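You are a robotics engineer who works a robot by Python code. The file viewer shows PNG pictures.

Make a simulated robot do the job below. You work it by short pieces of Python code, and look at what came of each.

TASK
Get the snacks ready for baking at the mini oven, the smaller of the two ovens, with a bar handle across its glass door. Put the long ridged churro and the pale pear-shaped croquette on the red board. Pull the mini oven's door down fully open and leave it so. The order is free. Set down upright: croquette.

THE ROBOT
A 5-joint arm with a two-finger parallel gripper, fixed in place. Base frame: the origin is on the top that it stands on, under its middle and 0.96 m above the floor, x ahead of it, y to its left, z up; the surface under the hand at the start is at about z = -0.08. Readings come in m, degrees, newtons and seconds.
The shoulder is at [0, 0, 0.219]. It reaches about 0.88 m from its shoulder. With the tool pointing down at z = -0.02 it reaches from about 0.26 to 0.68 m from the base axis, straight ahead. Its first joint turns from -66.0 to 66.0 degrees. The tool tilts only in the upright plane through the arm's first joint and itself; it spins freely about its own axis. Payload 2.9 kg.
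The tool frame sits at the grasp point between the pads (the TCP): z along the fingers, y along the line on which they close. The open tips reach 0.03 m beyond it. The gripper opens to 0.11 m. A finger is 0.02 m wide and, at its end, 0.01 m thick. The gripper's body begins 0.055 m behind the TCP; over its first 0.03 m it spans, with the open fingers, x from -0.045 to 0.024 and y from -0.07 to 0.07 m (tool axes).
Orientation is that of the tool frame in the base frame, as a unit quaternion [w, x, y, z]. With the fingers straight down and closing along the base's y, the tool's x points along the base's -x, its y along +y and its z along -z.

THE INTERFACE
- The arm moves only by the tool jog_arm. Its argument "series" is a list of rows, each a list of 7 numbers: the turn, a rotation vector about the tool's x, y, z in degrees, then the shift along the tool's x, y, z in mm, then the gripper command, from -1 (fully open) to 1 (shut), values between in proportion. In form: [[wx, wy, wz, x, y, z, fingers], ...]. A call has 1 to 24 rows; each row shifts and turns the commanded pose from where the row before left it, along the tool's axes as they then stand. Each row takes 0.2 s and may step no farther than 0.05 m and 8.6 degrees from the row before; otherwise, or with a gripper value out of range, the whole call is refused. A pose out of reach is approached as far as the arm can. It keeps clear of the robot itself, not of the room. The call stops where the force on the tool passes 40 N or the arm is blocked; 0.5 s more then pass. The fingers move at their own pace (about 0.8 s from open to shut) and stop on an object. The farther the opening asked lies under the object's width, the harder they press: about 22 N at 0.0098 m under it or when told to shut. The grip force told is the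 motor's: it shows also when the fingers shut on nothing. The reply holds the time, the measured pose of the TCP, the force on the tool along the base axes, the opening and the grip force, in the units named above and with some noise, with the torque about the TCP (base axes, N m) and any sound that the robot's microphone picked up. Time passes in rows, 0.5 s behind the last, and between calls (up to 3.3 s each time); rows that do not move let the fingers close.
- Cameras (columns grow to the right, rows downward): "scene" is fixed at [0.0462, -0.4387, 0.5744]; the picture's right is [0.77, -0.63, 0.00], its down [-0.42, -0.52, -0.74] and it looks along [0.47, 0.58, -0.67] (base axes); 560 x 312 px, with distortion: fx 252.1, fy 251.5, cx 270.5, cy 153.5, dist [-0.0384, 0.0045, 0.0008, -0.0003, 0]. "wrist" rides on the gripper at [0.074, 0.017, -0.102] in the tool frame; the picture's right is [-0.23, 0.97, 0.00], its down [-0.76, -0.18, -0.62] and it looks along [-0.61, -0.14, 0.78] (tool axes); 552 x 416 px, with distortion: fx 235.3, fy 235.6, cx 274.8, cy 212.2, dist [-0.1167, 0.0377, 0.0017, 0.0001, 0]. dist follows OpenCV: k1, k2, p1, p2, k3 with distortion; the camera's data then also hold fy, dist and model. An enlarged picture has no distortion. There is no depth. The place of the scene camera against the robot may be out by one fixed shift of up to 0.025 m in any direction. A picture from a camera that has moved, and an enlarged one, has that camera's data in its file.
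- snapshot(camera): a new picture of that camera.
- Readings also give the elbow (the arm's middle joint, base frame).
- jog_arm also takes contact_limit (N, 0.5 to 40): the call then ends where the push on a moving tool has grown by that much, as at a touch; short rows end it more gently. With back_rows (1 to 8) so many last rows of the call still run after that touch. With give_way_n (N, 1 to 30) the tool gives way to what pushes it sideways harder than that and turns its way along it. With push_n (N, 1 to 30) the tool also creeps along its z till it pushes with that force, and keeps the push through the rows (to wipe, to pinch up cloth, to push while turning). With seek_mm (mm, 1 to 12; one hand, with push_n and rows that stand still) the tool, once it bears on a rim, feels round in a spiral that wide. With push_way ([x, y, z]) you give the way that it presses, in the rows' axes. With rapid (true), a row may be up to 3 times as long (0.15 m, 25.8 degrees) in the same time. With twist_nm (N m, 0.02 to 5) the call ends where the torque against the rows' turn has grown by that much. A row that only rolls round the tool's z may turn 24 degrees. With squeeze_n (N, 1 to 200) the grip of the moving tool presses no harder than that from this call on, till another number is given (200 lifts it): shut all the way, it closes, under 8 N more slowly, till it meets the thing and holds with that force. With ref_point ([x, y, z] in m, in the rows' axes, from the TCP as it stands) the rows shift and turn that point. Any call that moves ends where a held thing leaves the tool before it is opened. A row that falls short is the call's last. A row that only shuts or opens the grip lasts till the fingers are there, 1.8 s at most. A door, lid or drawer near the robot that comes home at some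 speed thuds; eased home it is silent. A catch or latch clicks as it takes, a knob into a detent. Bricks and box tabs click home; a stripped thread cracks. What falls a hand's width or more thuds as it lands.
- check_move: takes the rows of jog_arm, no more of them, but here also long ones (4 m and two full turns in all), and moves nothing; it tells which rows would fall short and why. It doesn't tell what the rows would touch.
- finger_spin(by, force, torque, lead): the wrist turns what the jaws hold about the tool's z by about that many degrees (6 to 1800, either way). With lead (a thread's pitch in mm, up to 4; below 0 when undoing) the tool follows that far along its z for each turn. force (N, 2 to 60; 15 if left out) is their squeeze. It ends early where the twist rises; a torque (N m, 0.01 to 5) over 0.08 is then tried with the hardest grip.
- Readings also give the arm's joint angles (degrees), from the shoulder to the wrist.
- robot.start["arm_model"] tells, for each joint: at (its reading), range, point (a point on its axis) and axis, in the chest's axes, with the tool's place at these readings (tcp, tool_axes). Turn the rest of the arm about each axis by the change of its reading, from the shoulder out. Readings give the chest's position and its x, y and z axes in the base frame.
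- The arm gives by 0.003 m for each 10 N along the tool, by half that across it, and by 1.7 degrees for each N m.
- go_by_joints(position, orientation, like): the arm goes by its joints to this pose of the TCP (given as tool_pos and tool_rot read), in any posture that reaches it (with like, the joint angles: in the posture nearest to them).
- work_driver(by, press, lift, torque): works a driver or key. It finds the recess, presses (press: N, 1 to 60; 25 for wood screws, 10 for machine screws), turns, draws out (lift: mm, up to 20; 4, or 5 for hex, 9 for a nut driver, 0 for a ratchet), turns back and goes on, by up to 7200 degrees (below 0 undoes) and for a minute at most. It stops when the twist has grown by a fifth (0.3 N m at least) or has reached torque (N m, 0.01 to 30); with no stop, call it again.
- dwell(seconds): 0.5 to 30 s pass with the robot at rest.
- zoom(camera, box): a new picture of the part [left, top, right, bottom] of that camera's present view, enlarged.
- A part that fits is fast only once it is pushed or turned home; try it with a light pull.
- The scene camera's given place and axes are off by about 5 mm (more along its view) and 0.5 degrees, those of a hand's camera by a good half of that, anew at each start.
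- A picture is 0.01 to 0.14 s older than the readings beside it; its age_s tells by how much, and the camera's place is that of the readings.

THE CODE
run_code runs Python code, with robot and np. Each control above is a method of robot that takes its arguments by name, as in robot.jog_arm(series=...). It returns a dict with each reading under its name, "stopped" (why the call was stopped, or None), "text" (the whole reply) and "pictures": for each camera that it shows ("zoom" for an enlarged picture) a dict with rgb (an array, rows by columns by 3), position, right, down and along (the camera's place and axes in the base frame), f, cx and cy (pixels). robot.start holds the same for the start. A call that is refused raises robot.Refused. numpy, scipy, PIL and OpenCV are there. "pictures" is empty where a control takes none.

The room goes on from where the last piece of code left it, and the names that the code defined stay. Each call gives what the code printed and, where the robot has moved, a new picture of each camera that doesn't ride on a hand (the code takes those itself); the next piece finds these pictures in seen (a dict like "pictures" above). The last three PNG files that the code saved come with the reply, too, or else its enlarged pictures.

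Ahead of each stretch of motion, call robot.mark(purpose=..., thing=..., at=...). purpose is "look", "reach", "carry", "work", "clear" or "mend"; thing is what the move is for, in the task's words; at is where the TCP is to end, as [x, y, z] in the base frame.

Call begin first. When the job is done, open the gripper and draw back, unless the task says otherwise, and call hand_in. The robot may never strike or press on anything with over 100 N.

Request:
begin()

```text
The code runs in /workdir/runs/start0.
clock: 0.0
tool_pos: [0.35, -0.1103, 0.3463]
tool_rot: [0.0, 0.001, 1.0, 0.0]
contact_force: [0.3, -0.3, 0.3]
moment: [0.0, 0.04, 0.0]
finger_gap: 0.1099
finger_force: 0.0
joint angles: [17.4, -0.6, 0.0, 97.4, 0.0, 83.2, -17.4]
elbow: [0.0253, -0.0096, 0.5604]
chest position: [0.0005, 0.0004, 0.2179]
chest axes: [[1.0, -0.0004, 0.0], [0.0004, 1.0, 0.0], [0.0, 0.0, 1.0]]
at 0 s; pictures: scene
```

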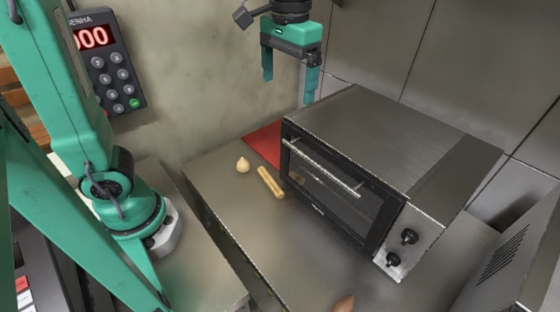

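```python
from PIL import Image
import json
print(robot.start.keys())
print(robot.start["arm_model"])
s=robot.snapshot(camera="wrist")
p=s['pictures']['wrist']
print({k:v for k,v in p.items() if k!='rgb'})
Image.fromarray(p['rgb']).resize((1104,832),Image.LANCZOS).save('w0.png')
w0=p
s=robot.snapshot(camera="scene")
p=s['pictures']['scene']; s0=p
print({k:v for k,v in p.items() if k!='rgb'})
Image.fromarray(p['rgb']).resize((1680,936),Image.LANCZOS).save('s0.png')
z=robot.zoom(camera="scene",box=[210,100,350,220])
z0=z['pictures']['zoom']
print({k:v for k,v in z0.items() if k!='rgb'}, z0['rgb'].shape)
Image.fromarray(z0['rgb']).save('z0.png')
```

```text
dict_keys(['stopped', 'text', 'clock', 'tool_pos', 'tool_rot', 'contact_force', 'moment', 'finger_gap', 'finger_force', 'joint angles', 'elbow', 'chest position', 'chest axes', 'pictures', 'arm_model'])
{'at': [17.39, -0.59, 0.0, 97.35, 0.0, 83.23, -17.35], 'range': [[-64.0, 64.0], [-84.0, 118.0], [0.0, 0.0], [2.0, 147.0], [0.0, 0.0], [-107.0, 124.0], [-172.0, 172.0]], 'point': [[0.0, 0.0, -0.119], [0.0, 0.0, 0.0], [-0.001, 0.0003, 0.102], [0.0244, -0.0076, 0.3403], [0.1308, -0.041, 0.3564], [0.3499, -0.1096, 0.3292], [0.3499, -0.1096, 0.2632]], 'axis': [[0.0, 0.0, -1.0], [0.299, 0.9543, 0.0], [0.0, 0.0, 0.0], [0.299, 0.9543, 0.0], [0.0, 0.0, 0.0], [0.299, 0.9543, 0.0], [0.0001, 0.0, -1.0]], 'slides': [False, False, False, False, False, False, False], 'tcp': [0.3499, -0.1096, 0.1282], 'tool_axes': [[-1.0, 0.0007, -0.0001], [0.0007, 1.0, 0.0], [0.0001, 0.0, -1.0]]}
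{'position': array([ 0.275 , -0.0921,  0.4504]), 'right': array([0.2283, 0.9736, 0.001 ]), 'down': array([ 0.7611, -0.1791,  0.6234]), 'along': array([ 0.6071, -0.1416, -0.7819]), 'f': 235.3, 'cx': 274.8, 'cy': 212.2, 'fy': 235.6, 'dist': array([-1.167e-01,  3.770e-02,  1.700e-03,  1.000e-04,  0.000e+00]), 'model': 'radial', 'age_s': 0.036}
{'position': array([ 0.0462, -0.4387,  0.5744]), 'right': array([ 0.7745, -0.6326,  0.    ]), 'down': array([-0.4225, -0.5173, -0.7442]), 'along': array([ 0.4708,  0.5764, -0.6679]), 'f': 252.1, 'cx': 270.5, 'cy': 153.5, 'fy': 251.5, 'dist': array([-0.0384,  0.0045,  0.0008, -0.0003,  0.    ]), 'model': 'radial', 'age_s': 0.042}
{'position': array([ 0.0462, -0.4387,  0.5744]), 'right': array([ 0.7745, -0.6326,  0.    ]), 'down': array([-0.4225, -0.5173, -0.7442]), 'along': array([ 0.4708,  0.5764, -0.6679]), 'f': 649.2, 'cx': 255.1, 'cy': 139.0, 'age_s': 0.042} (312, 560, 3)
at 0 s; pictures: w0.png, s0.png, z0.png
```

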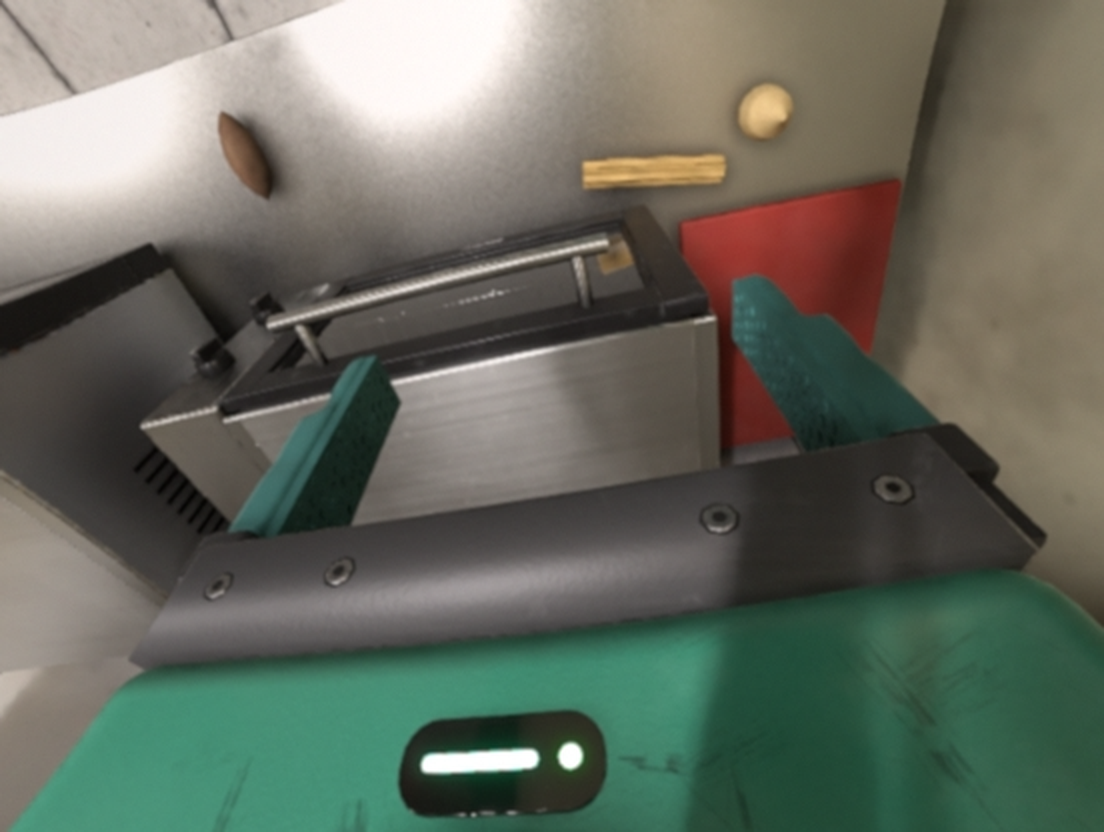

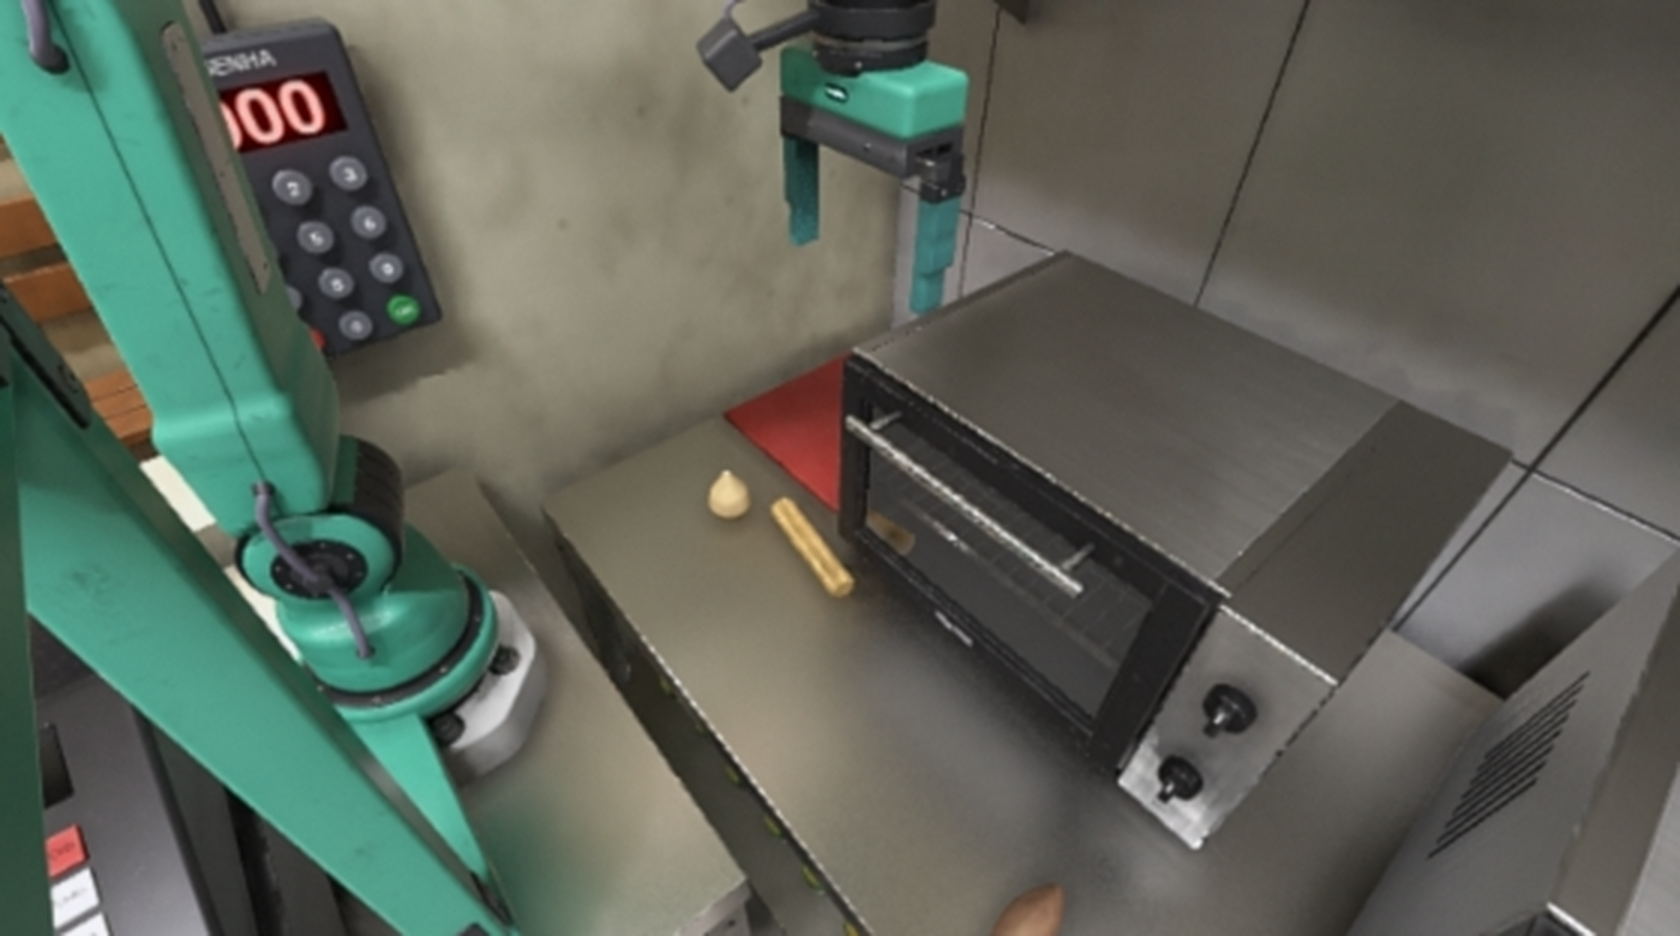

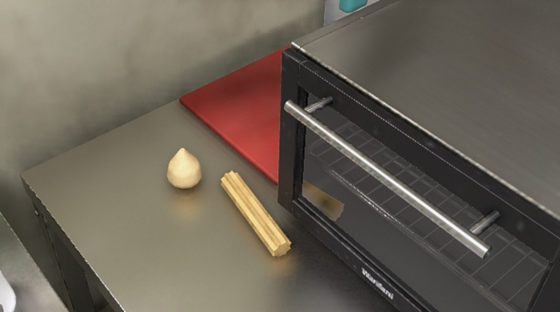

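```python
import cv2
def ray(p,u,v):
    K=np.array([[p['f'],0,p['cx']],[0,p.get('fy',p['f']),p['cy']],[0,0,1.]])
    d=np.array(p.get('dist',np.zeros(5)),float)
    xy=cv2.undistortPointsIter(np.array([[[u,v]]],float),K,d,None,None,(3,100,1e-9))[0,0]
    r=xy[0]*np.array(p['right'])+xy[1]*np.array(p['down'])+np.array(p['along'])
    return np.array(p['position'],float), r/np.linalg.norm(r)
def onz(p,u,v,z):
    o,r=ray(p,u,v); return o+r*(z-o[2])/r[2]
def tri(*obs):
    A=np.zeros((3,3));b=np.zeros(3);rs=[]
    for p,u,v in obs:
        o,r=ray(p,u,v);M=np.eye(3)-np.outer(r,r);A+=M;b+=M@o;rs.append((o,M))
    x=np.linalg.solve(A,b)
    return x.round(4),[round(float(np.linalg.norm(M@(x-o))),4) for o,M in rs]
def proj(p,X):
    K=np.array([[p['f'],0,p['cx']],[0,p.get('fy',p['f']),p['cy']],[0,0,1.]])
    d=np.array(p.get('dist',np.zeros(5)),float)
    X=np.atleast_2d(X)-p['position']
    C=np.stack([X@p['right'],X@p['down'],X@p['along']],1)
    return cv2.projectPoints(C,np.zeros(3),np.zeros(3),K,d)[0][:,0]
def zm(cam,box,name,k=2):
    p=robot.zoom(camera=cam,box=box)['pictures']['zoom']
    h,w=p['rgb'].shape[:2]
    Image.fromarray(p['rgb']).resize((w*k,h*k),Image.LANCZOS).save(name)
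    print(name,{a:b for a,b in p.items() if a!='rgb'},(w,h))
    return p
def U(p,u,v,k=2): return (p,(u+.5)/k-.5,(v+.5)/k-.5)
zs1=zm('scene',[220,135,320,205],'a.png')
zw1=zm('wrist',[275,30,415,135],'b.png')
zw2=zm('wrist',[110,80,370,230],'c.png')
```

```text
a.png {'position': array([ 0.0462, -0.4387,  0.5744]), 'right': array([ 0.7745, -0.6326,  0.    ]), 'down': array([-0.4225, -0.5173, -0.7442]), 'along': array([ 0.4708,  0.5764, -0.6679]), 'f': 1118.1, 'cx': 282.0, 'cy': 82.2, 'age_s': 0.042} (560, 312)
b.png {'position': array([ 0.275 , -0.0921,  0.4504]), 'right': array([0.2283, 0.9736, 0.001 ]), 'down': array([ 0.7611, -0.1791,  0.6234]), 'along': array([ 0.6071, -0.1416, -0.7819]), 'f': 807.5, 'cx': 12.2, 'cy': 685.5, 'age_s': 0.036} (552, 417)
c.png {'position': array([ 0.275 , -0.0921,  0.4504]), 'right': array([0.2283, 0.9736, 0.001 ]), 'down': array([ 0.7611, -0.1791,  0.6234]), 'along': array([ 0.6071, -0.1416, -0.7819]), 'f': 464.6, 'cx': 353.3, 'cy': 332.1, 'age_s': 0.036} (552, 417)
at 0 s; pictures: a.png, b.png, c.png
```

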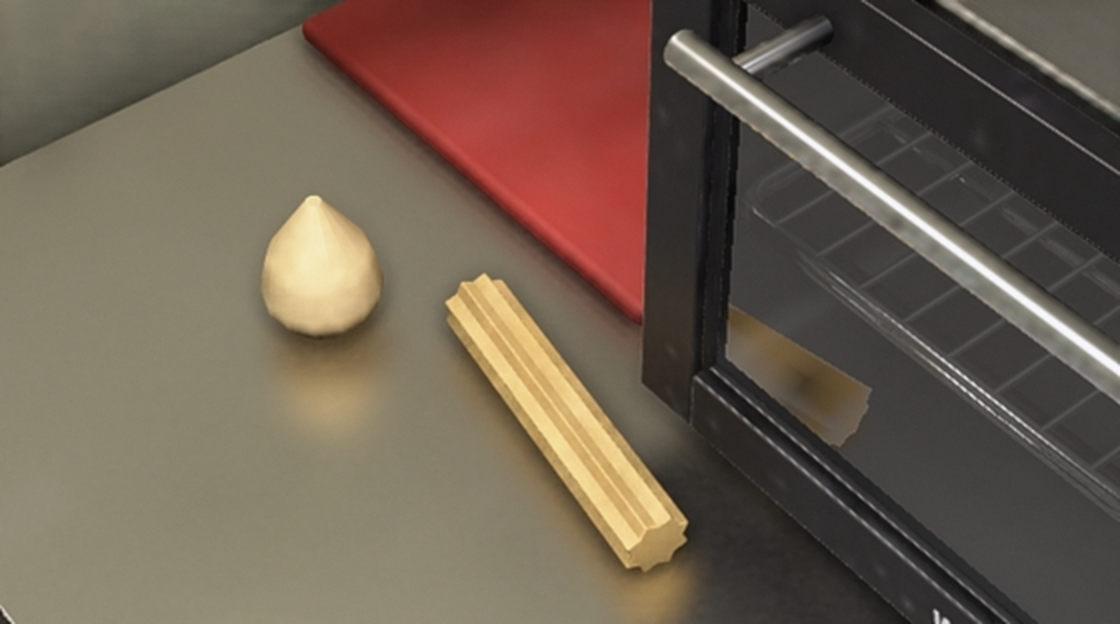

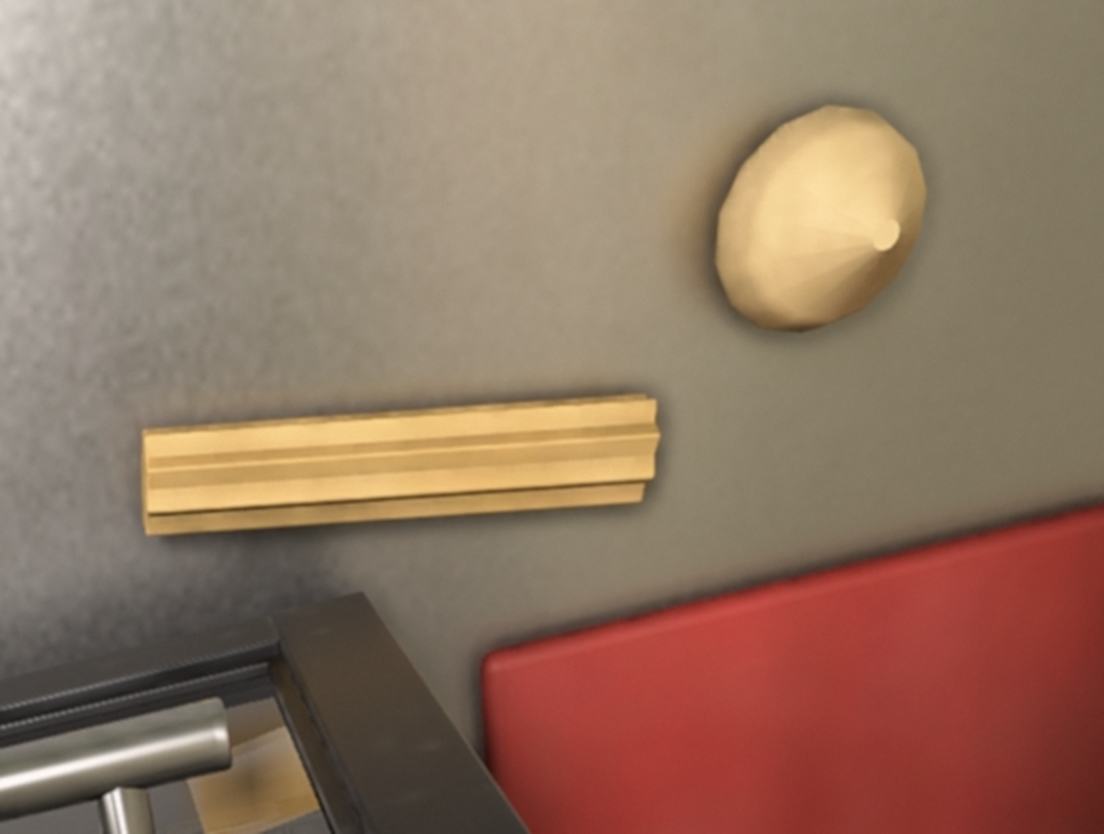

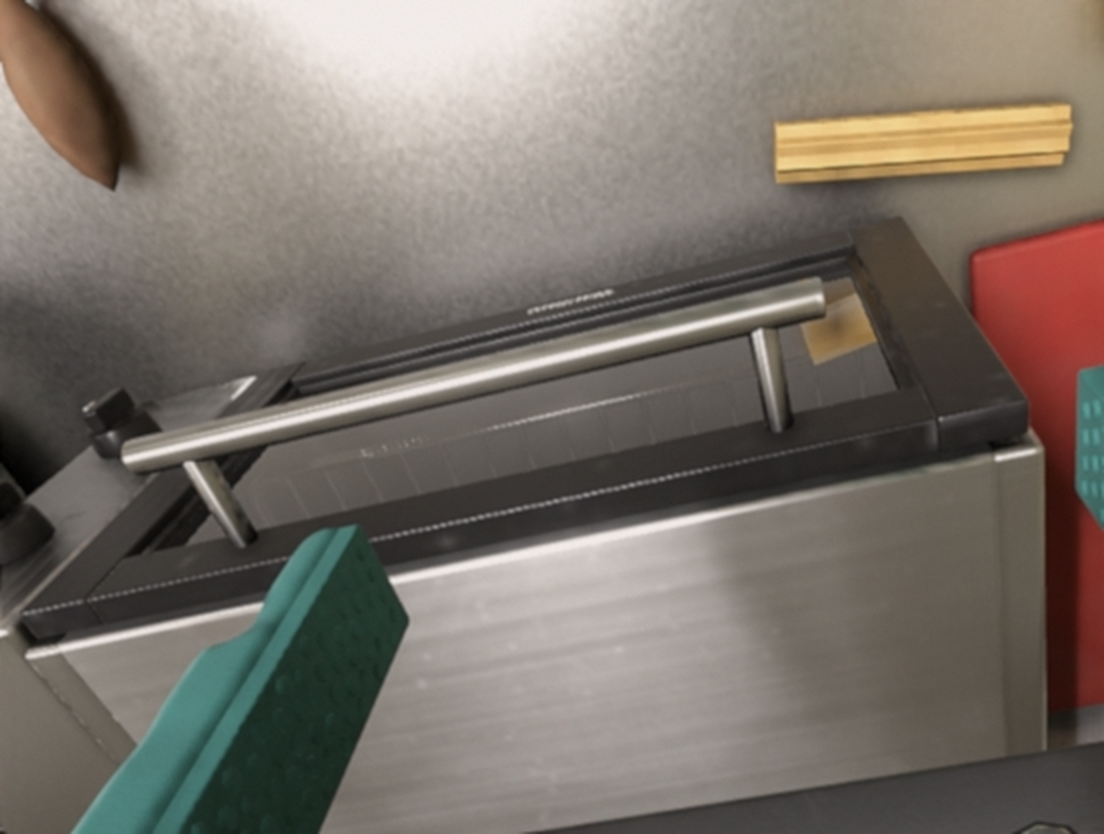

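```python
zs2=zm('scene',[270,105,420,275],'a.png',3)
zs3=zm('scene',[235,20,345,115],'b.png',2)
zs4=zm('scene',[320,170,420,280],'c.png',2)
print('croq tip',tri(U(zs1,313,199),U(zw1,886,234)))
print('handle left',tri(U(zs1,680,48),U(zw1,224,735)))
print('churro near end',tri(U(zs1,656,543),U(zw1,146,482)))
print('door bottom left',tri(U(zs1,643,381),U(zw1,362,593)))
print('board corner',tri(U(zs1,303,28),U(w0,900,180)))
```

```text
a.png {'position': array([ 0.0462, -0.4387,  0.5744]), 'right': array([ 0.7745, -0.6326,  0.    ]), 'down': array([-0.4225, -0.5173, -0.7442]), 'along': array([ 0.4708,  0.5764, -0.6679]), 'f': 452.4, 'cx': 143.2, 'cy': 88.6, 'age_s': 0.042} (560, 312)
b.png {'position': array([ 0.0462, -0.4387,  0.5744]), 'right': array([ 0.7745, -0.6326,  0.    ]), 'down': array([-0.4225, -0.5173, -0.7442]), 'along': array([ 0.4708,  0.5764, -0.6679]), 'f': 807.8, 'cx': 216.2, 'cy': 435.5, 'age_s': 0.042} (560, 312)
c.png {'position': array([ 0.0462, -0.4387,  0.5744]), 'right': array([ 0.7745, -0.6326,  0.    ]), 'down': array([-0.4225, -0.5173, -0.7442]), 'along': array([ 0.4708,  0.5764, -0.6679]), 'f': 695.8, 'cx': 0.4, 'cy': -45.8, 'age_s': 0.042} (560, 312)
croq tip (array([0.3455, 0.0786, 0.0289]), [0.0051, 0.0051])
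handle left (array([ 0.3685, -0.0831,  0.1848]), [0.0075, 0.0075])
churro near end (array([ 0.3684, -0.0829, -0.0302]), [0.0068, 0.0068])
door bottom left (array([ 0.4058, -0.0317, -0.0182]), [0.0071, 0.0071])
board corner (array([ 0.4262,  0.2095, -0.0134]), [0.0052, 0.0052])
at 0 s; pictures: a.png, b.png, c.png
```

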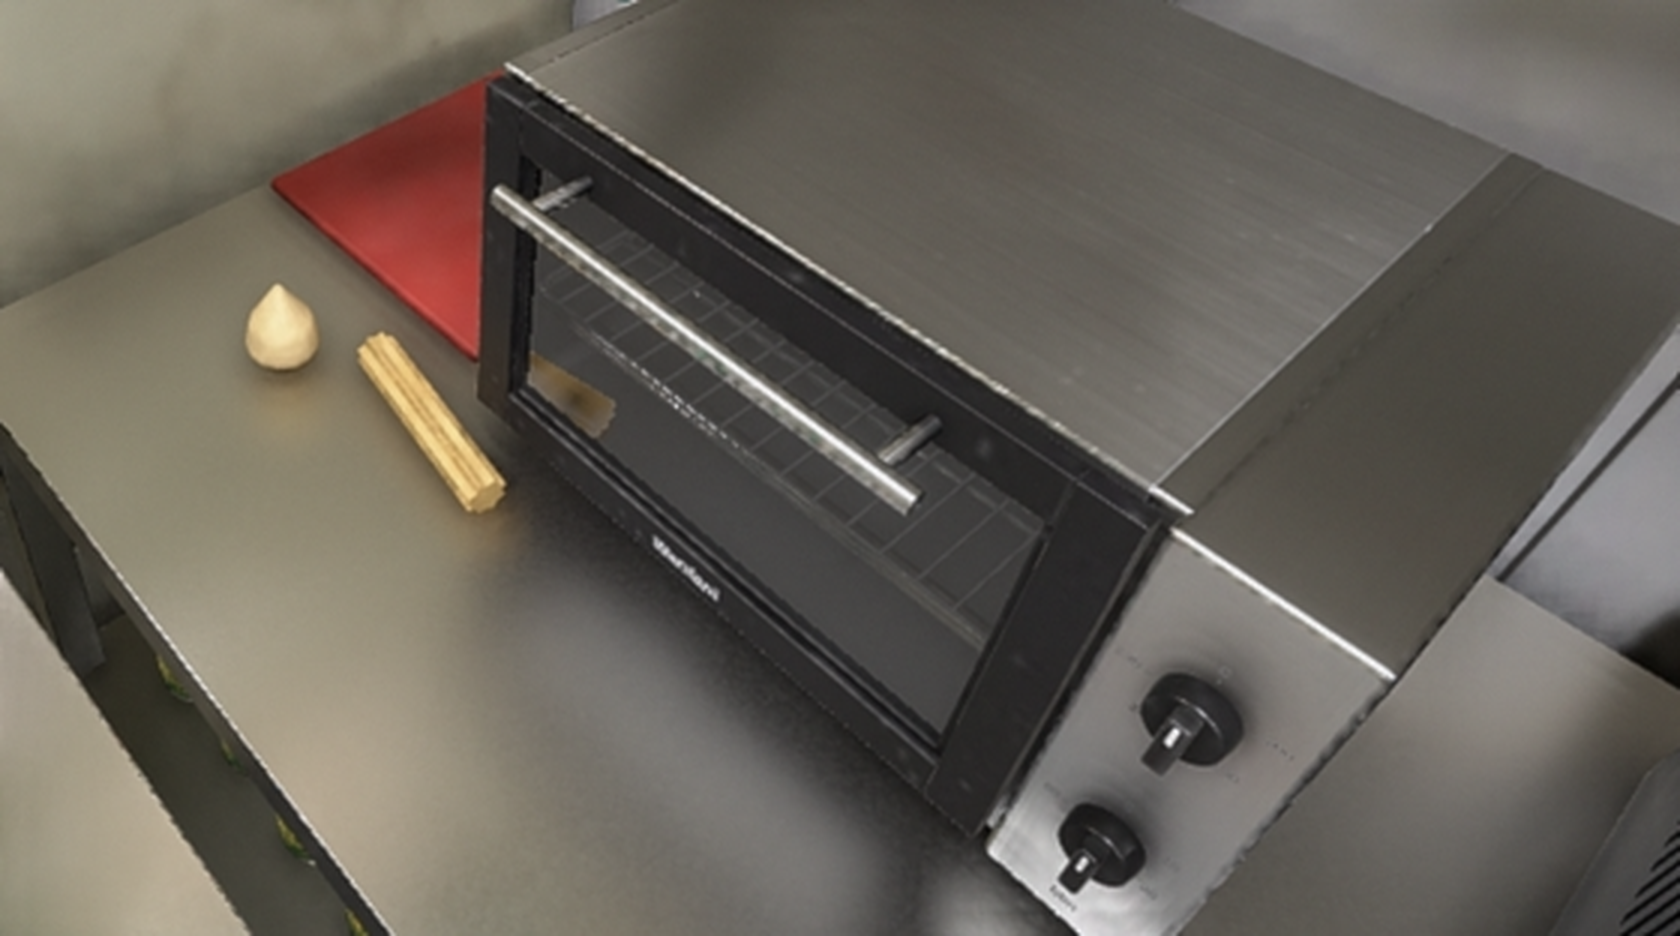

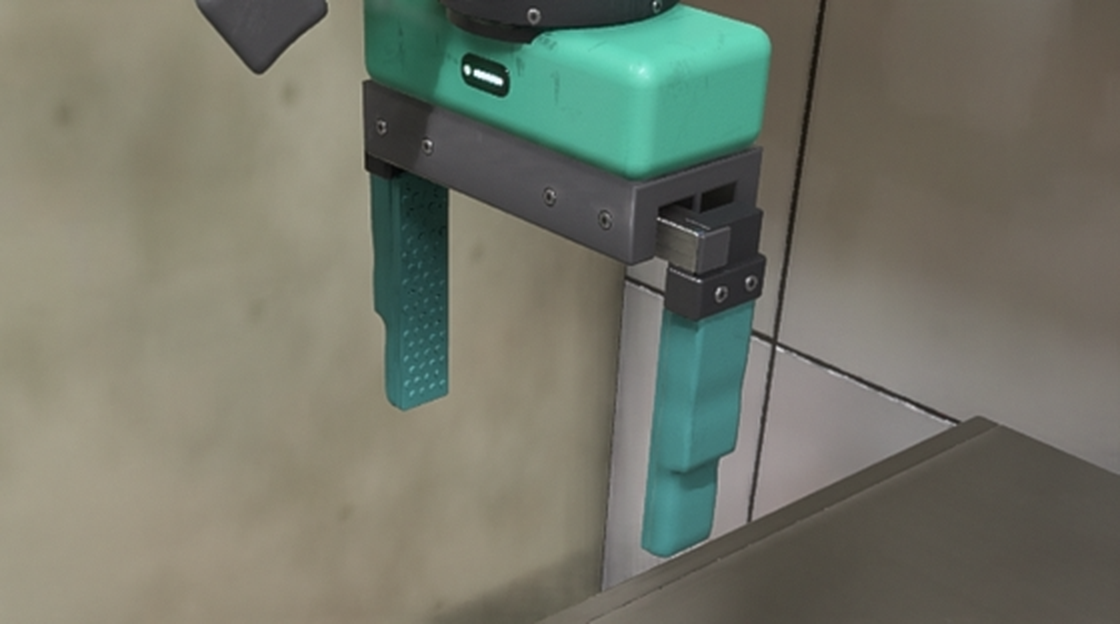

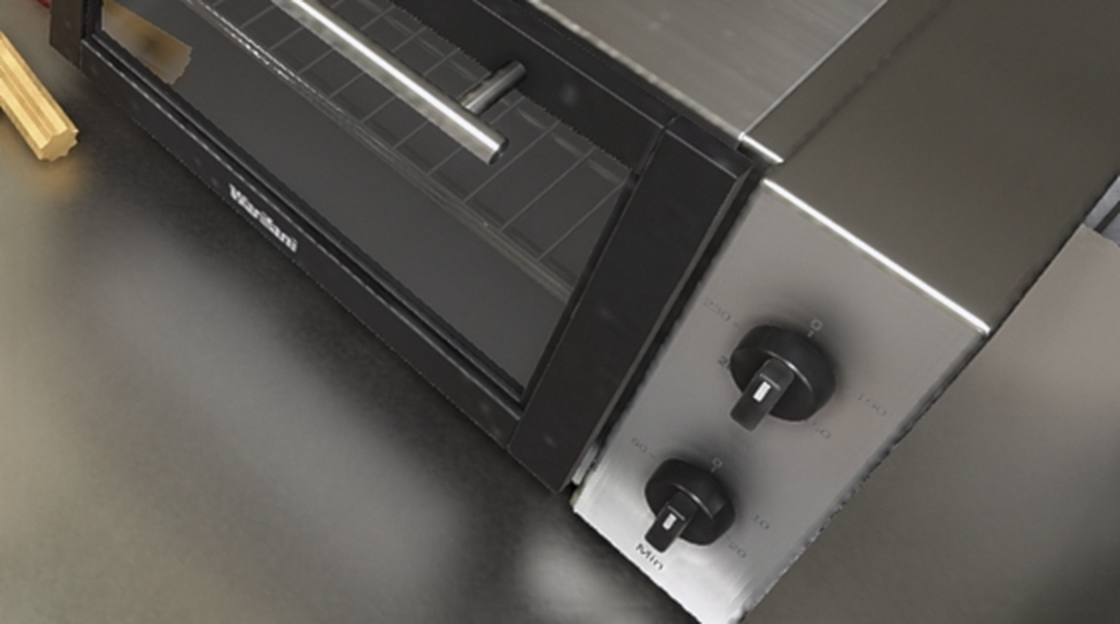

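```python
from scipy.optimize import least_squares
from scipy.spatial.transform import Rotation as Rot
known=[((0.34,-0.0553,0.3163),U(zs3,403,410)),((0.36,-0.0553,0.3163),U(zs3,448,395)),
((0.34,-0.1753,0.3163),U(zs3,664,559)),((0.36,-0.1753,0.3163),U(zs3,711,538)),((0.34,-0.1653,0.3163),U(zs3,642,547))]
for X,(p,u,v) in known: print(proj(p,np.array(X))[0]*2,(u*2,v*2))
pairs={'croqtip':(U(zs1,313,199),U(zw1,886,234)),
'hL':(U(zs1,680,48),U(zw1,224,735)),
'hR':(U(zs4,498,152),U(zw2,127,456)),
'chN':(U(zs1,656,543),U(zw1,146,482)),
'chF':(U(zs1,477,302),U(zw1,648,448)),
'dBL':(U(zs1,643,381),U(zw1,362,593)),
'dTL':(U(zs2,487,84,3),U(zw2,1027,402)),
'dTR':(U(zs4,738,178),U(zw2,22,612)),
'postL':(U(zs1,826,28),U(zw2,780,425)),
'postR':(U(zs4,519,69),U(zw2,246,540)),
'ovTL':(U(zs2,505,66,3),U(zw2,1042,447)),
'board':(U(zs1,303,28),U(w0,900,180))}
def adj(p,d,w):
    q=dict(p);R=Rot.from_rotvec(w).as_matrix()
    q['position']=p['position']+d
    for k in('right','down','along'):q[k]=R@p[k]
    return q
def res(x):
    r=[]
    for X,(p,u,v) in known:
        o,d=ray(adj(p,x[:3],x[3:6]),u,v);e=np.array(X)-o;r+=list((e-d*(e@d))/0.0015)
    for k,(a,b) in pairs.items():
        o1,d1=ray(adj(a[0],x[:3],x[3:6]),*a[1:]);o2,d2=ray(adj(b[0],x[6:9],x[9:12]),*b[1:])
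        n=np.cross(d1,d2);r.append((o1-o2)@n/np.linalg.norm(n)/0.001)
    r+=list(x[:3]/0.015)+list(x[3:6]/0.006)+list(x[6:9]/0.002)+list(x[9:12]/0.004)
    return np.array(r)
sol=least_squares(res,np.zeros(12));x=sol.x;print(x.round(4),res(x).round(1))
for k,(a,b) in pairs.items():
    print(k,tri((adj(a[0],x[:3],x[3:6]),*a[1:]),(adj(b[0],x[6:9],x[9:12]),*b[1:])))
```

```text
[386.84961405 474.81537286] (402.5, 409.5)
[433.89063741 456.48032812] (447.5, 394.5)
[645.19578048 632.39806026] (663.5, 558.5)
[693.97671977 608.23184377] (710.5, 537.5)
[620.75206432 617.4881952 ] (641.5, 546.5)
[-0.0105 -0.0084 -0.0147  0.0008  0.0044  0.0035  0.0016 -0.0012 -0.
 -0.0017 -0.0024 -0.0022] [ 0.1 -0.3 -0.3  0.5 -0.4  0.1 -0.1 -0.1 -0.2  0.3 -0.2  0.2 -0.3  0.4
  0.1 -0.4 -0.3  0.5  0.7 -1.2  0.6  0.3  0.1 -0.9 -0.5  0.4  0.2 -0.7
 -0.6 -1.   0.1  0.7  0.6  0.8 -0.6 -0.  -0.4 -0.6 -0.5]
croqtip (array([ 0.3526,  0.0997, -0.0201]), [0.0002, 0.0002])
hL (array([ 0.3737, -0.08  ,  0.1557]), [0.0002, 0.0002])
hR (array([ 0.3687, -0.3162,  0.1615]), [0.0003, 0.0003])
chN (array([ 0.372 , -0.0803, -0.0675]), [0.0004, 0.0004])
chF (array([ 0.3987,  0.0606, -0.0749]), [0.0006, 0.0006])
dBL (array([ 0.4133, -0.0246, -0.059 ]), [0.0003, 0.0003])
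dTL (array([ 0.4145, -0.0228,  0.1712]), [0.0001, 0.0001])
dTR (array([ 0.4094, -0.379 ,  0.1766]), [0.0001, 0.0001])
postL (array([ 0.4117, -0.1002,  0.1561]), [0.0005, 0.0005])
postR (array([ 0.409 , -0.2965,  0.1594]), [0.0002, 0.0002])
ovTL (array([ 0.4299, -0.019 ,  0.1736]), [0.0002, 0.0002])
board (array([ 0.4469,  0.2541, -0.0796]), [0.0001, 0.0001])
at 0 s; pictures: none, as the robot has not moved
```

```python
def pts(x):
    out={}
    for k,(a,b) in pairs.items():
        A=np.zeros((3,3));bb=np.zeros(3)
        for o,r in (ray(adj(a[0],x[:3],x[3:6]),*a[1:]),ray(adj(b[0],x[6:9],x[9:12]),*b[1:])):
            M=np.eye(3)-np.outer(r,r);A+=M;bb+=M@o
        out[k]=np.linalg.solve(A,bb)
    return out
def res2(x):
    P=pts(x)
    return np.r_[res(x),(P['hL'][2]-P['hR'][2])/.001,(P['dTL'][2]-P['dTR'][2])/.0015,(P['postL'][2]-P['postR'][2])/.0015,(P['chN'][2]-P['chF'][2])/.004,(P['dBL'][:2]-P['dTL'][:2])/.001]
sol=least_squares(res2,x);x=sol.x;print(x.round(4),res2(x).round(1))
P=pts(x)
for k in P:print(k,P[k].round(4))
cal=x.copy()
S=lambda p:adj(p,cal[:3],cal[3:6]);W=lambda p:adj(p,cal[6:9],cal[9:12])
for n,(u,v) in dict(b1=(681,222),b2=(900,180),b3=(722,450),b4=(792,438),b5=(872,350)).items(): print(n,onz(*U(W(w0),u,v),-0.07).round(3))
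for n,(u,v) in dict(e1=(945,0),e2=(905,180),f1=(0,115),f2=(340,0),k1=(222,112),k2=(268,198)).items(): print(n,onz(*U(W(w0),u,v),-0.08).round(3))
for n,(u,v) in dict(c1=(543,500),c2=(868,935),c3=(725,413)).items(): print(n,onz(*U(S(s0),u,v,3),-0.08).round(3))
for n,(u,v) in dict(c1=(470,470),c2=(748,880)).items(): print(n,onz(*U(S(s0),u,v,3),0).round(3))
for n,(u,v) in dict(o1=(1065,252),o2=(1510,452),o3=(1335,683)).items(): print(n,onz(*U(S(s0),u,v,3),0.175).round(3))
# croquette width
o,r1=ray(*U(S(zs1),261,280));_,r2=ray(*U(S(zs1),383,277))
c=tri(U(S(zs1),322,279),U(W(zw1),820,218));print(c,np.arccos(r1@r2)*np.linalg.norm(c[0]-o))
print(onz(*U(W(zw1),400,412),-0.066),onz(*U(W(zw1),405,518),-0.066))
```

```text
[-0.0169 -0.0123 -0.0134  0.0051  0.0017 -0.0008  0.0023 -0.0023 -0.0018
  0.0015 -0.0018 -0.0006] [ 0.2 -0.7 -0.9  0.6 -0.8 -0.4 -0.   0.   0.   0.2  0.   0.3 -0.2  0.5
  0.3  0.4 -0.   0.8  1.1 -1.1  0.5  0.  -0.1 -1.2 -0.8 -0.2 -0.1 -1.1
 -0.8 -0.9  0.9  0.3 -0.1  1.2 -1.1 -0.9  0.4 -0.4 -0.1 -1.8  0.6  0.1
  1.1 -0.2 -0.4]
croqtip [ 0.3519  0.0992 -0.0183]
hL [ 0.3736 -0.08    0.1555]
hR [ 0.37   -0.3175  0.1573]
chN [ 0.3723 -0.0795 -0.0697]
chF [ 0.3983  0.0606 -0.074 ]
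dBL [ 0.4134 -0.024  -0.0599]
dTL [ 0.4136 -0.0236  0.1726]
dTR [ 0.4116 -0.3815  0.1717]
postL [ 0.4118 -0.1002  0.1556]
postR [ 0.4106 -0.2976  0.1555]
ovTL [ 0.4288 -0.0199  0.1751]
board [ 0.4445  0.2501 -0.0732]
b1 [ 0.442  0.013 -0.07 ]
b2 [ 0.443  0.248 -0.07 ]
b3 [ 0.788  0.052 -0.07 ]
b4 [ 0.788  0.157 -0.07 ]
b5 [ 0.656  0.253 -0.07 ]
e1 [ 0.301  0.259 -0.08 ]
e2 [ 0.448  0.26  -0.08 ]
f1 [ 0.179 -0.629 -0.08 ]
f2 [ 0.18 -0.26 -0.08]
k1 [ 0.226 -0.415 -0.08 ]
k2 [ 0.311 -0.415 -0.08 ]
c1 [ 0.186  0.261 -0.08 ]
c2 [ 0.174 -0.335 -0.08 ]
c3 [ 0.453  0.261 -0.08 ]
c1 [0.123 0.269 0.   ]
c2 [ 0.115 -0.272  0.   ]
o1 [ 0.745 -0.022  0.175]
o2 [ 0.739 -0.461  0.175]
o3 [ 0.414 -0.46   0.175]
(array([ 0.3519,  0.1   , -0.0618]), [0.0004, 0.0004]) 0.04802980026727757
[ 0.37121128 -0.00833926 -0.066     ] [ 0.39812091 -0.00925512 -0.066     ]
at 0 s; pictures: none, as the robot has not moved
```

```python
last=robot.start
def Rq(q): return Rot.from_quat([q[1],q[2],q[3],q[0]]).as_matrix()
R0=np.diag([-1.,1,-1])
def Rdown(yaw): return Rot.from_euler('z',yaw,degrees=True).as_matrix()@R0
def G(w): return float(np.clip(1-2*w/0.11,-1,1))
cur=dict(p=np.array(last['tool_pos']),R=Rq(last['tool_rot']),g=-1.)
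def rows_of(poses,p=None,R=None):
    p=cur['p'] if p is None else p;R=cur['R'] if R is None else R;rows=[]
    for q,Q,g in poses:
        rows.append([*map(float,np.degrees(Rot.from_matrix(R.T@Q).as_rotvec())),*map(float,R.T@(np.array(q)-p)*1000),float(g)]);p=np.array(q);R=Q
    return rows
from math import comb
def curve(ctrl,R1=None,g1=None,step=0.042,rstep=8.0,rspan=(0,1),gspan=(0,1),n=None,p0=None,Rs=None,g0=None):
    C=np.array([cur['p'] if p0 is None else p0]+[np.array(c,float) for c in ctrl]);m=len(C)-1
    Rs=cur['R'] if Rs is None else Rs; g0=cur['g'] if g0 is None else g0
    R1=Rs if R1 is None else R1;g1=g0 if g1 is None else g1
    t=np.linspace(0,1,400)
    B=sum(comb(m,i)*(t**i*(1-t)**(m-i))[:,None]*C[i] for i in range(m+1))
    L=np.r_[0,np.cumsum(np.linalg.norm(np.diff(B,axis=0),axis=1))]
    rv=Rot.from_matrix(Rs.T@R1).as_rotvec()
    for N in ([n] if n else range(2,60)):
        v=np.minimum(1,np.minimum(np.arange(N)+1,N-np.arange(N))/2.6);s=np.cumsum(v)/v.sum()
        sr=np.clip((s-rspan[0])/(rspan[1]-rspan[0]),0,1);sg=np.clip((s-gspan[0])/(gspan[1]-gspan[0]),0,1)
        if np.diff(np.r_[0,s]).max()*L[-1]<=step and np.diff(np.r_[0,sr]).max()*np.degrees(np.linalg.norm(rv))<=rstep:break
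    return [(np.array([np.interp(a*L[-1],L,B[:,k]) for k in range(3)]),Rs@Rot.from_rotvec(rv*b).as_matrix(),g0+(g1-g0)*c) for a,b,c in zip(s,sr,sg)]
def go(poses,**kw):
    global last
    r=robot.jog_arm(series=rows_of(poses),**kw);last=r
    print(r['text'])
    if r['stopped'] or 'give_way_n' in kw or 'push_n' in kw: cur.update(p=np.array(r['tool_pos']),R=Rq(r['tool_rot']),g=poses[-1][2])
    else: cur.update(p=np.array(poses[-1][0]),R=poses[-1][1],g=poses[-1][2])
    print('err mm',((np.array(r['tool_pos'])-poses[-1][0])*1000).round(1),'deg',np.degrees(Rot.from_matrix(Rq(r['tool_rot'])@poses[-1][1].T).as_rotvec()).round(2))
    return r
def snap(cam,name,k=2):
    p=robot.snapshot(camera=cam)['pictures'][cam];h,w=p['rgb'].shape[:2]
    Image.fromarray(p['rgb']).resize((w*k,h*k),Image.LANCZOS).save(name);return p
path=curve([(0.35,0.10,0.30),(0.352,0.10,0.04)],Rdown(0),G(0.08))
print(len(path),robot.check_move(series=rows_of(path)))
robot.mark(purpose="reach",thing="croquette",at=[0.352,0.10,-0.044])
go(path)
w1=snap('wrist','a.png')
zs5=zm('scene',[180,20,340,200],'b.png',3)
```

```text
12 {'stopped': None, 'text': 'every row is in reach', 'every row is in reach': '', 'pictures': {}}
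clock: 2.9
tool_pos: [0.3515, 0.1003, 0.0417]
tool_rot: [-0.002, 0.0, 1.0, 0.0]
contact_force: [-0.3, -0.3, -0.4]
moment: [0.04, 0.01, -0.01]
finger_gap: 0.0802
finger_force: 0.1
joint angles: [-16.0, 23.8, 0.0, 124.8, 0.0, 31.6, 16.1]
elbow: [0.1576, 0.0445, 0.518]
joints allow a turn about the tool's z of: [150.0, -180.0]
chest position: [0.0005, 0.0004, 0.2179]
chest axes: [[1.0, 0.0, 0.0], [0.0, 1.0, 0.0], [0.0, 0.0, 1.0]]
err mm [-0.5  0.3  1.7] deg [-0.    0.23  0.  ]
b.png {'position': array([ 0.0464, -0.4387,  0.5744]), 'right': array([ 0.7748, -0.6323,  0.    ]), 'down': array([-0.4223, -0.5175, -0.7442]), 'along': array([ 0.4705,  0.5766, -0.6679]), 'f': 429.7, 'cx': 298.1, 'cy': 231.9, 'age_s': 0.035} (560, 312)
at 3 s; pictures: scene, a.png, b.png
```

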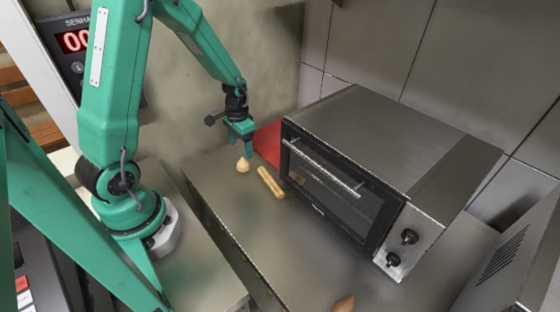

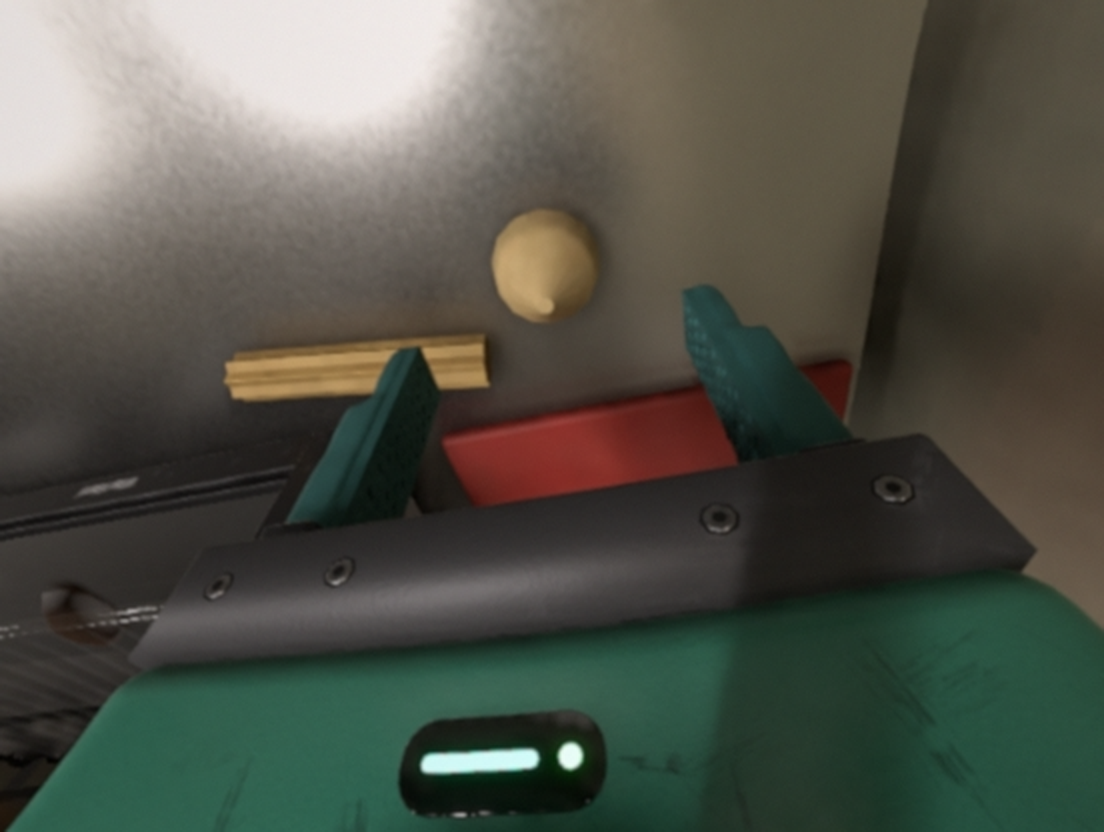

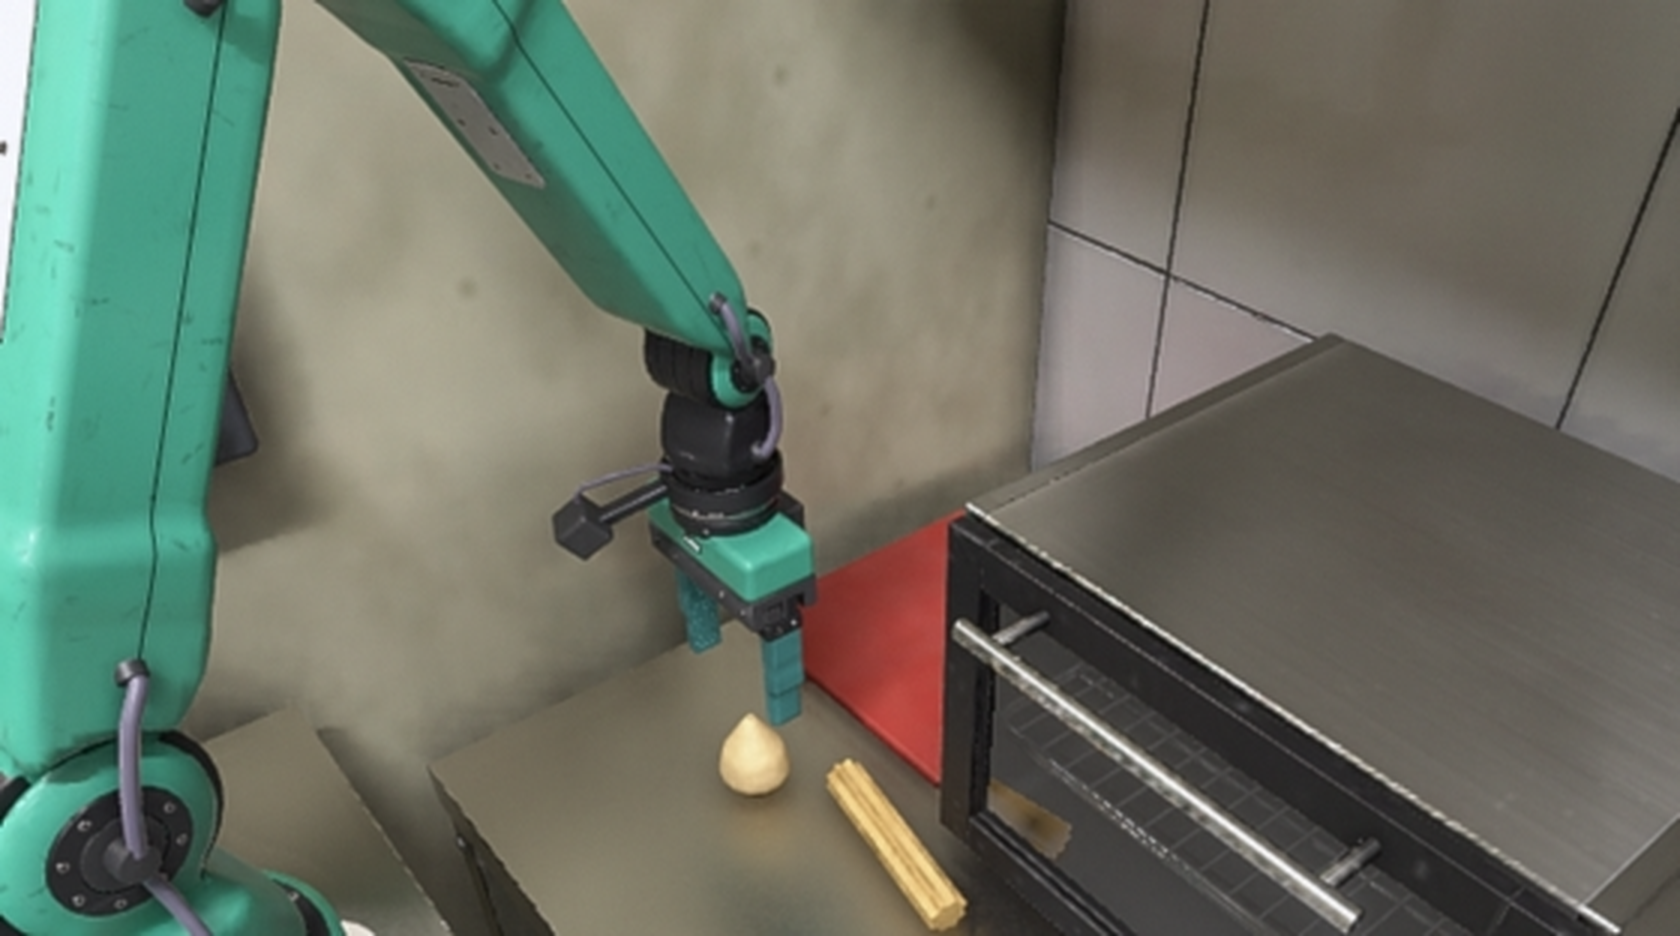

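```python
zw3=zm('wrist',[220,90,330,175],'a.png')
zw4=zm('wrist',[100,140,260,260],'b.png')
print(tri(U(w1,546,306),U(zw1,886,234)),tri(U(w1,546,306),U(S(zs1),313,199)))
print('board L',tri(U(w1,444,438),U(zw1,484,658)))
print('board R',tri(U(w1,851,362),U(w0,900,180)),tri(U(w1,851,362),U(S(zs1),303,28)))
print('chF',tri(U(w1,488,361),U(zw1,648,448)),tri(U(w1,488,361),U(S(zs1),477,302)))
print('chN',tri(U(w1,234,376),U(zw1,146,482)),tri(U(w1,234,376),U(S(zs1),656,543)))
print('c',tri(U(w1,545,264),U(zw1,820,218)),tri(U(w1,545,264),U(S(zs1),322,279)))
```

```text
a.png {'position': array([0.2769, 0.1187, 0.1463]), 'right': array([ 2.288e-01,  9.734e-01, -6.000e-04]), 'down': array([ 0.7627, -0.1789,  0.6215]), 'along': array([ 0.6049, -0.1427, -0.7834]), 'f': 1094.4, 'cx': 274.9, 'cy': 590.6, 'age_s': 0.029} (552, 417)
b.png {'position': array([0.2769, 0.1187, 0.1463]), 'right': array([ 2.288e-01,  9.734e-01, -6.000e-04]), 'down': array([ 0.7627, -0.1789,  0.6215]), 'along': array([ 0.6049, -0.1427, -0.7834]), 'f': 752.8, 'cx': 599.4, 'cy': 251.8, 'age_s': 0.029} (552, 417)
(array([ 0.3484,  0.1006, -0.0172]), [0.0005, 0.0005]) (array([ 0.3505,  0.0999, -0.0193]), [0.0016, 0.0016])
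board L (array([ 0.4408,  0.0137, -0.072 ]), [0.0002, 0.0002])
board R (array([ 0.4421,  0.2542, -0.0751]), [0.0005, 0.0005]) (array([ 0.4499,  0.2605, -0.0834]), [0.0011, 0.0011])
chF (array([ 0.3915,  0.0593, -0.0634]), [0.0009, 0.0009]) (array([ 0.3954,  0.0569, -0.0701]), [0.001, 0.001])
chN (array([ 0.3663, -0.0789, -0.0611]), [0.0019, 0.0019]) (array([ 0.3672, -0.0828, -0.0643]), [0.0014, 0.0014])
c (array([ 0.3469,  0.1004, -0.0579]), [0.001, 0.001]) (array([ 0.3495,  0.0992, -0.0615]), [0.0022, 0.0022])
at 3 s; pictures: a.png, b.png
```

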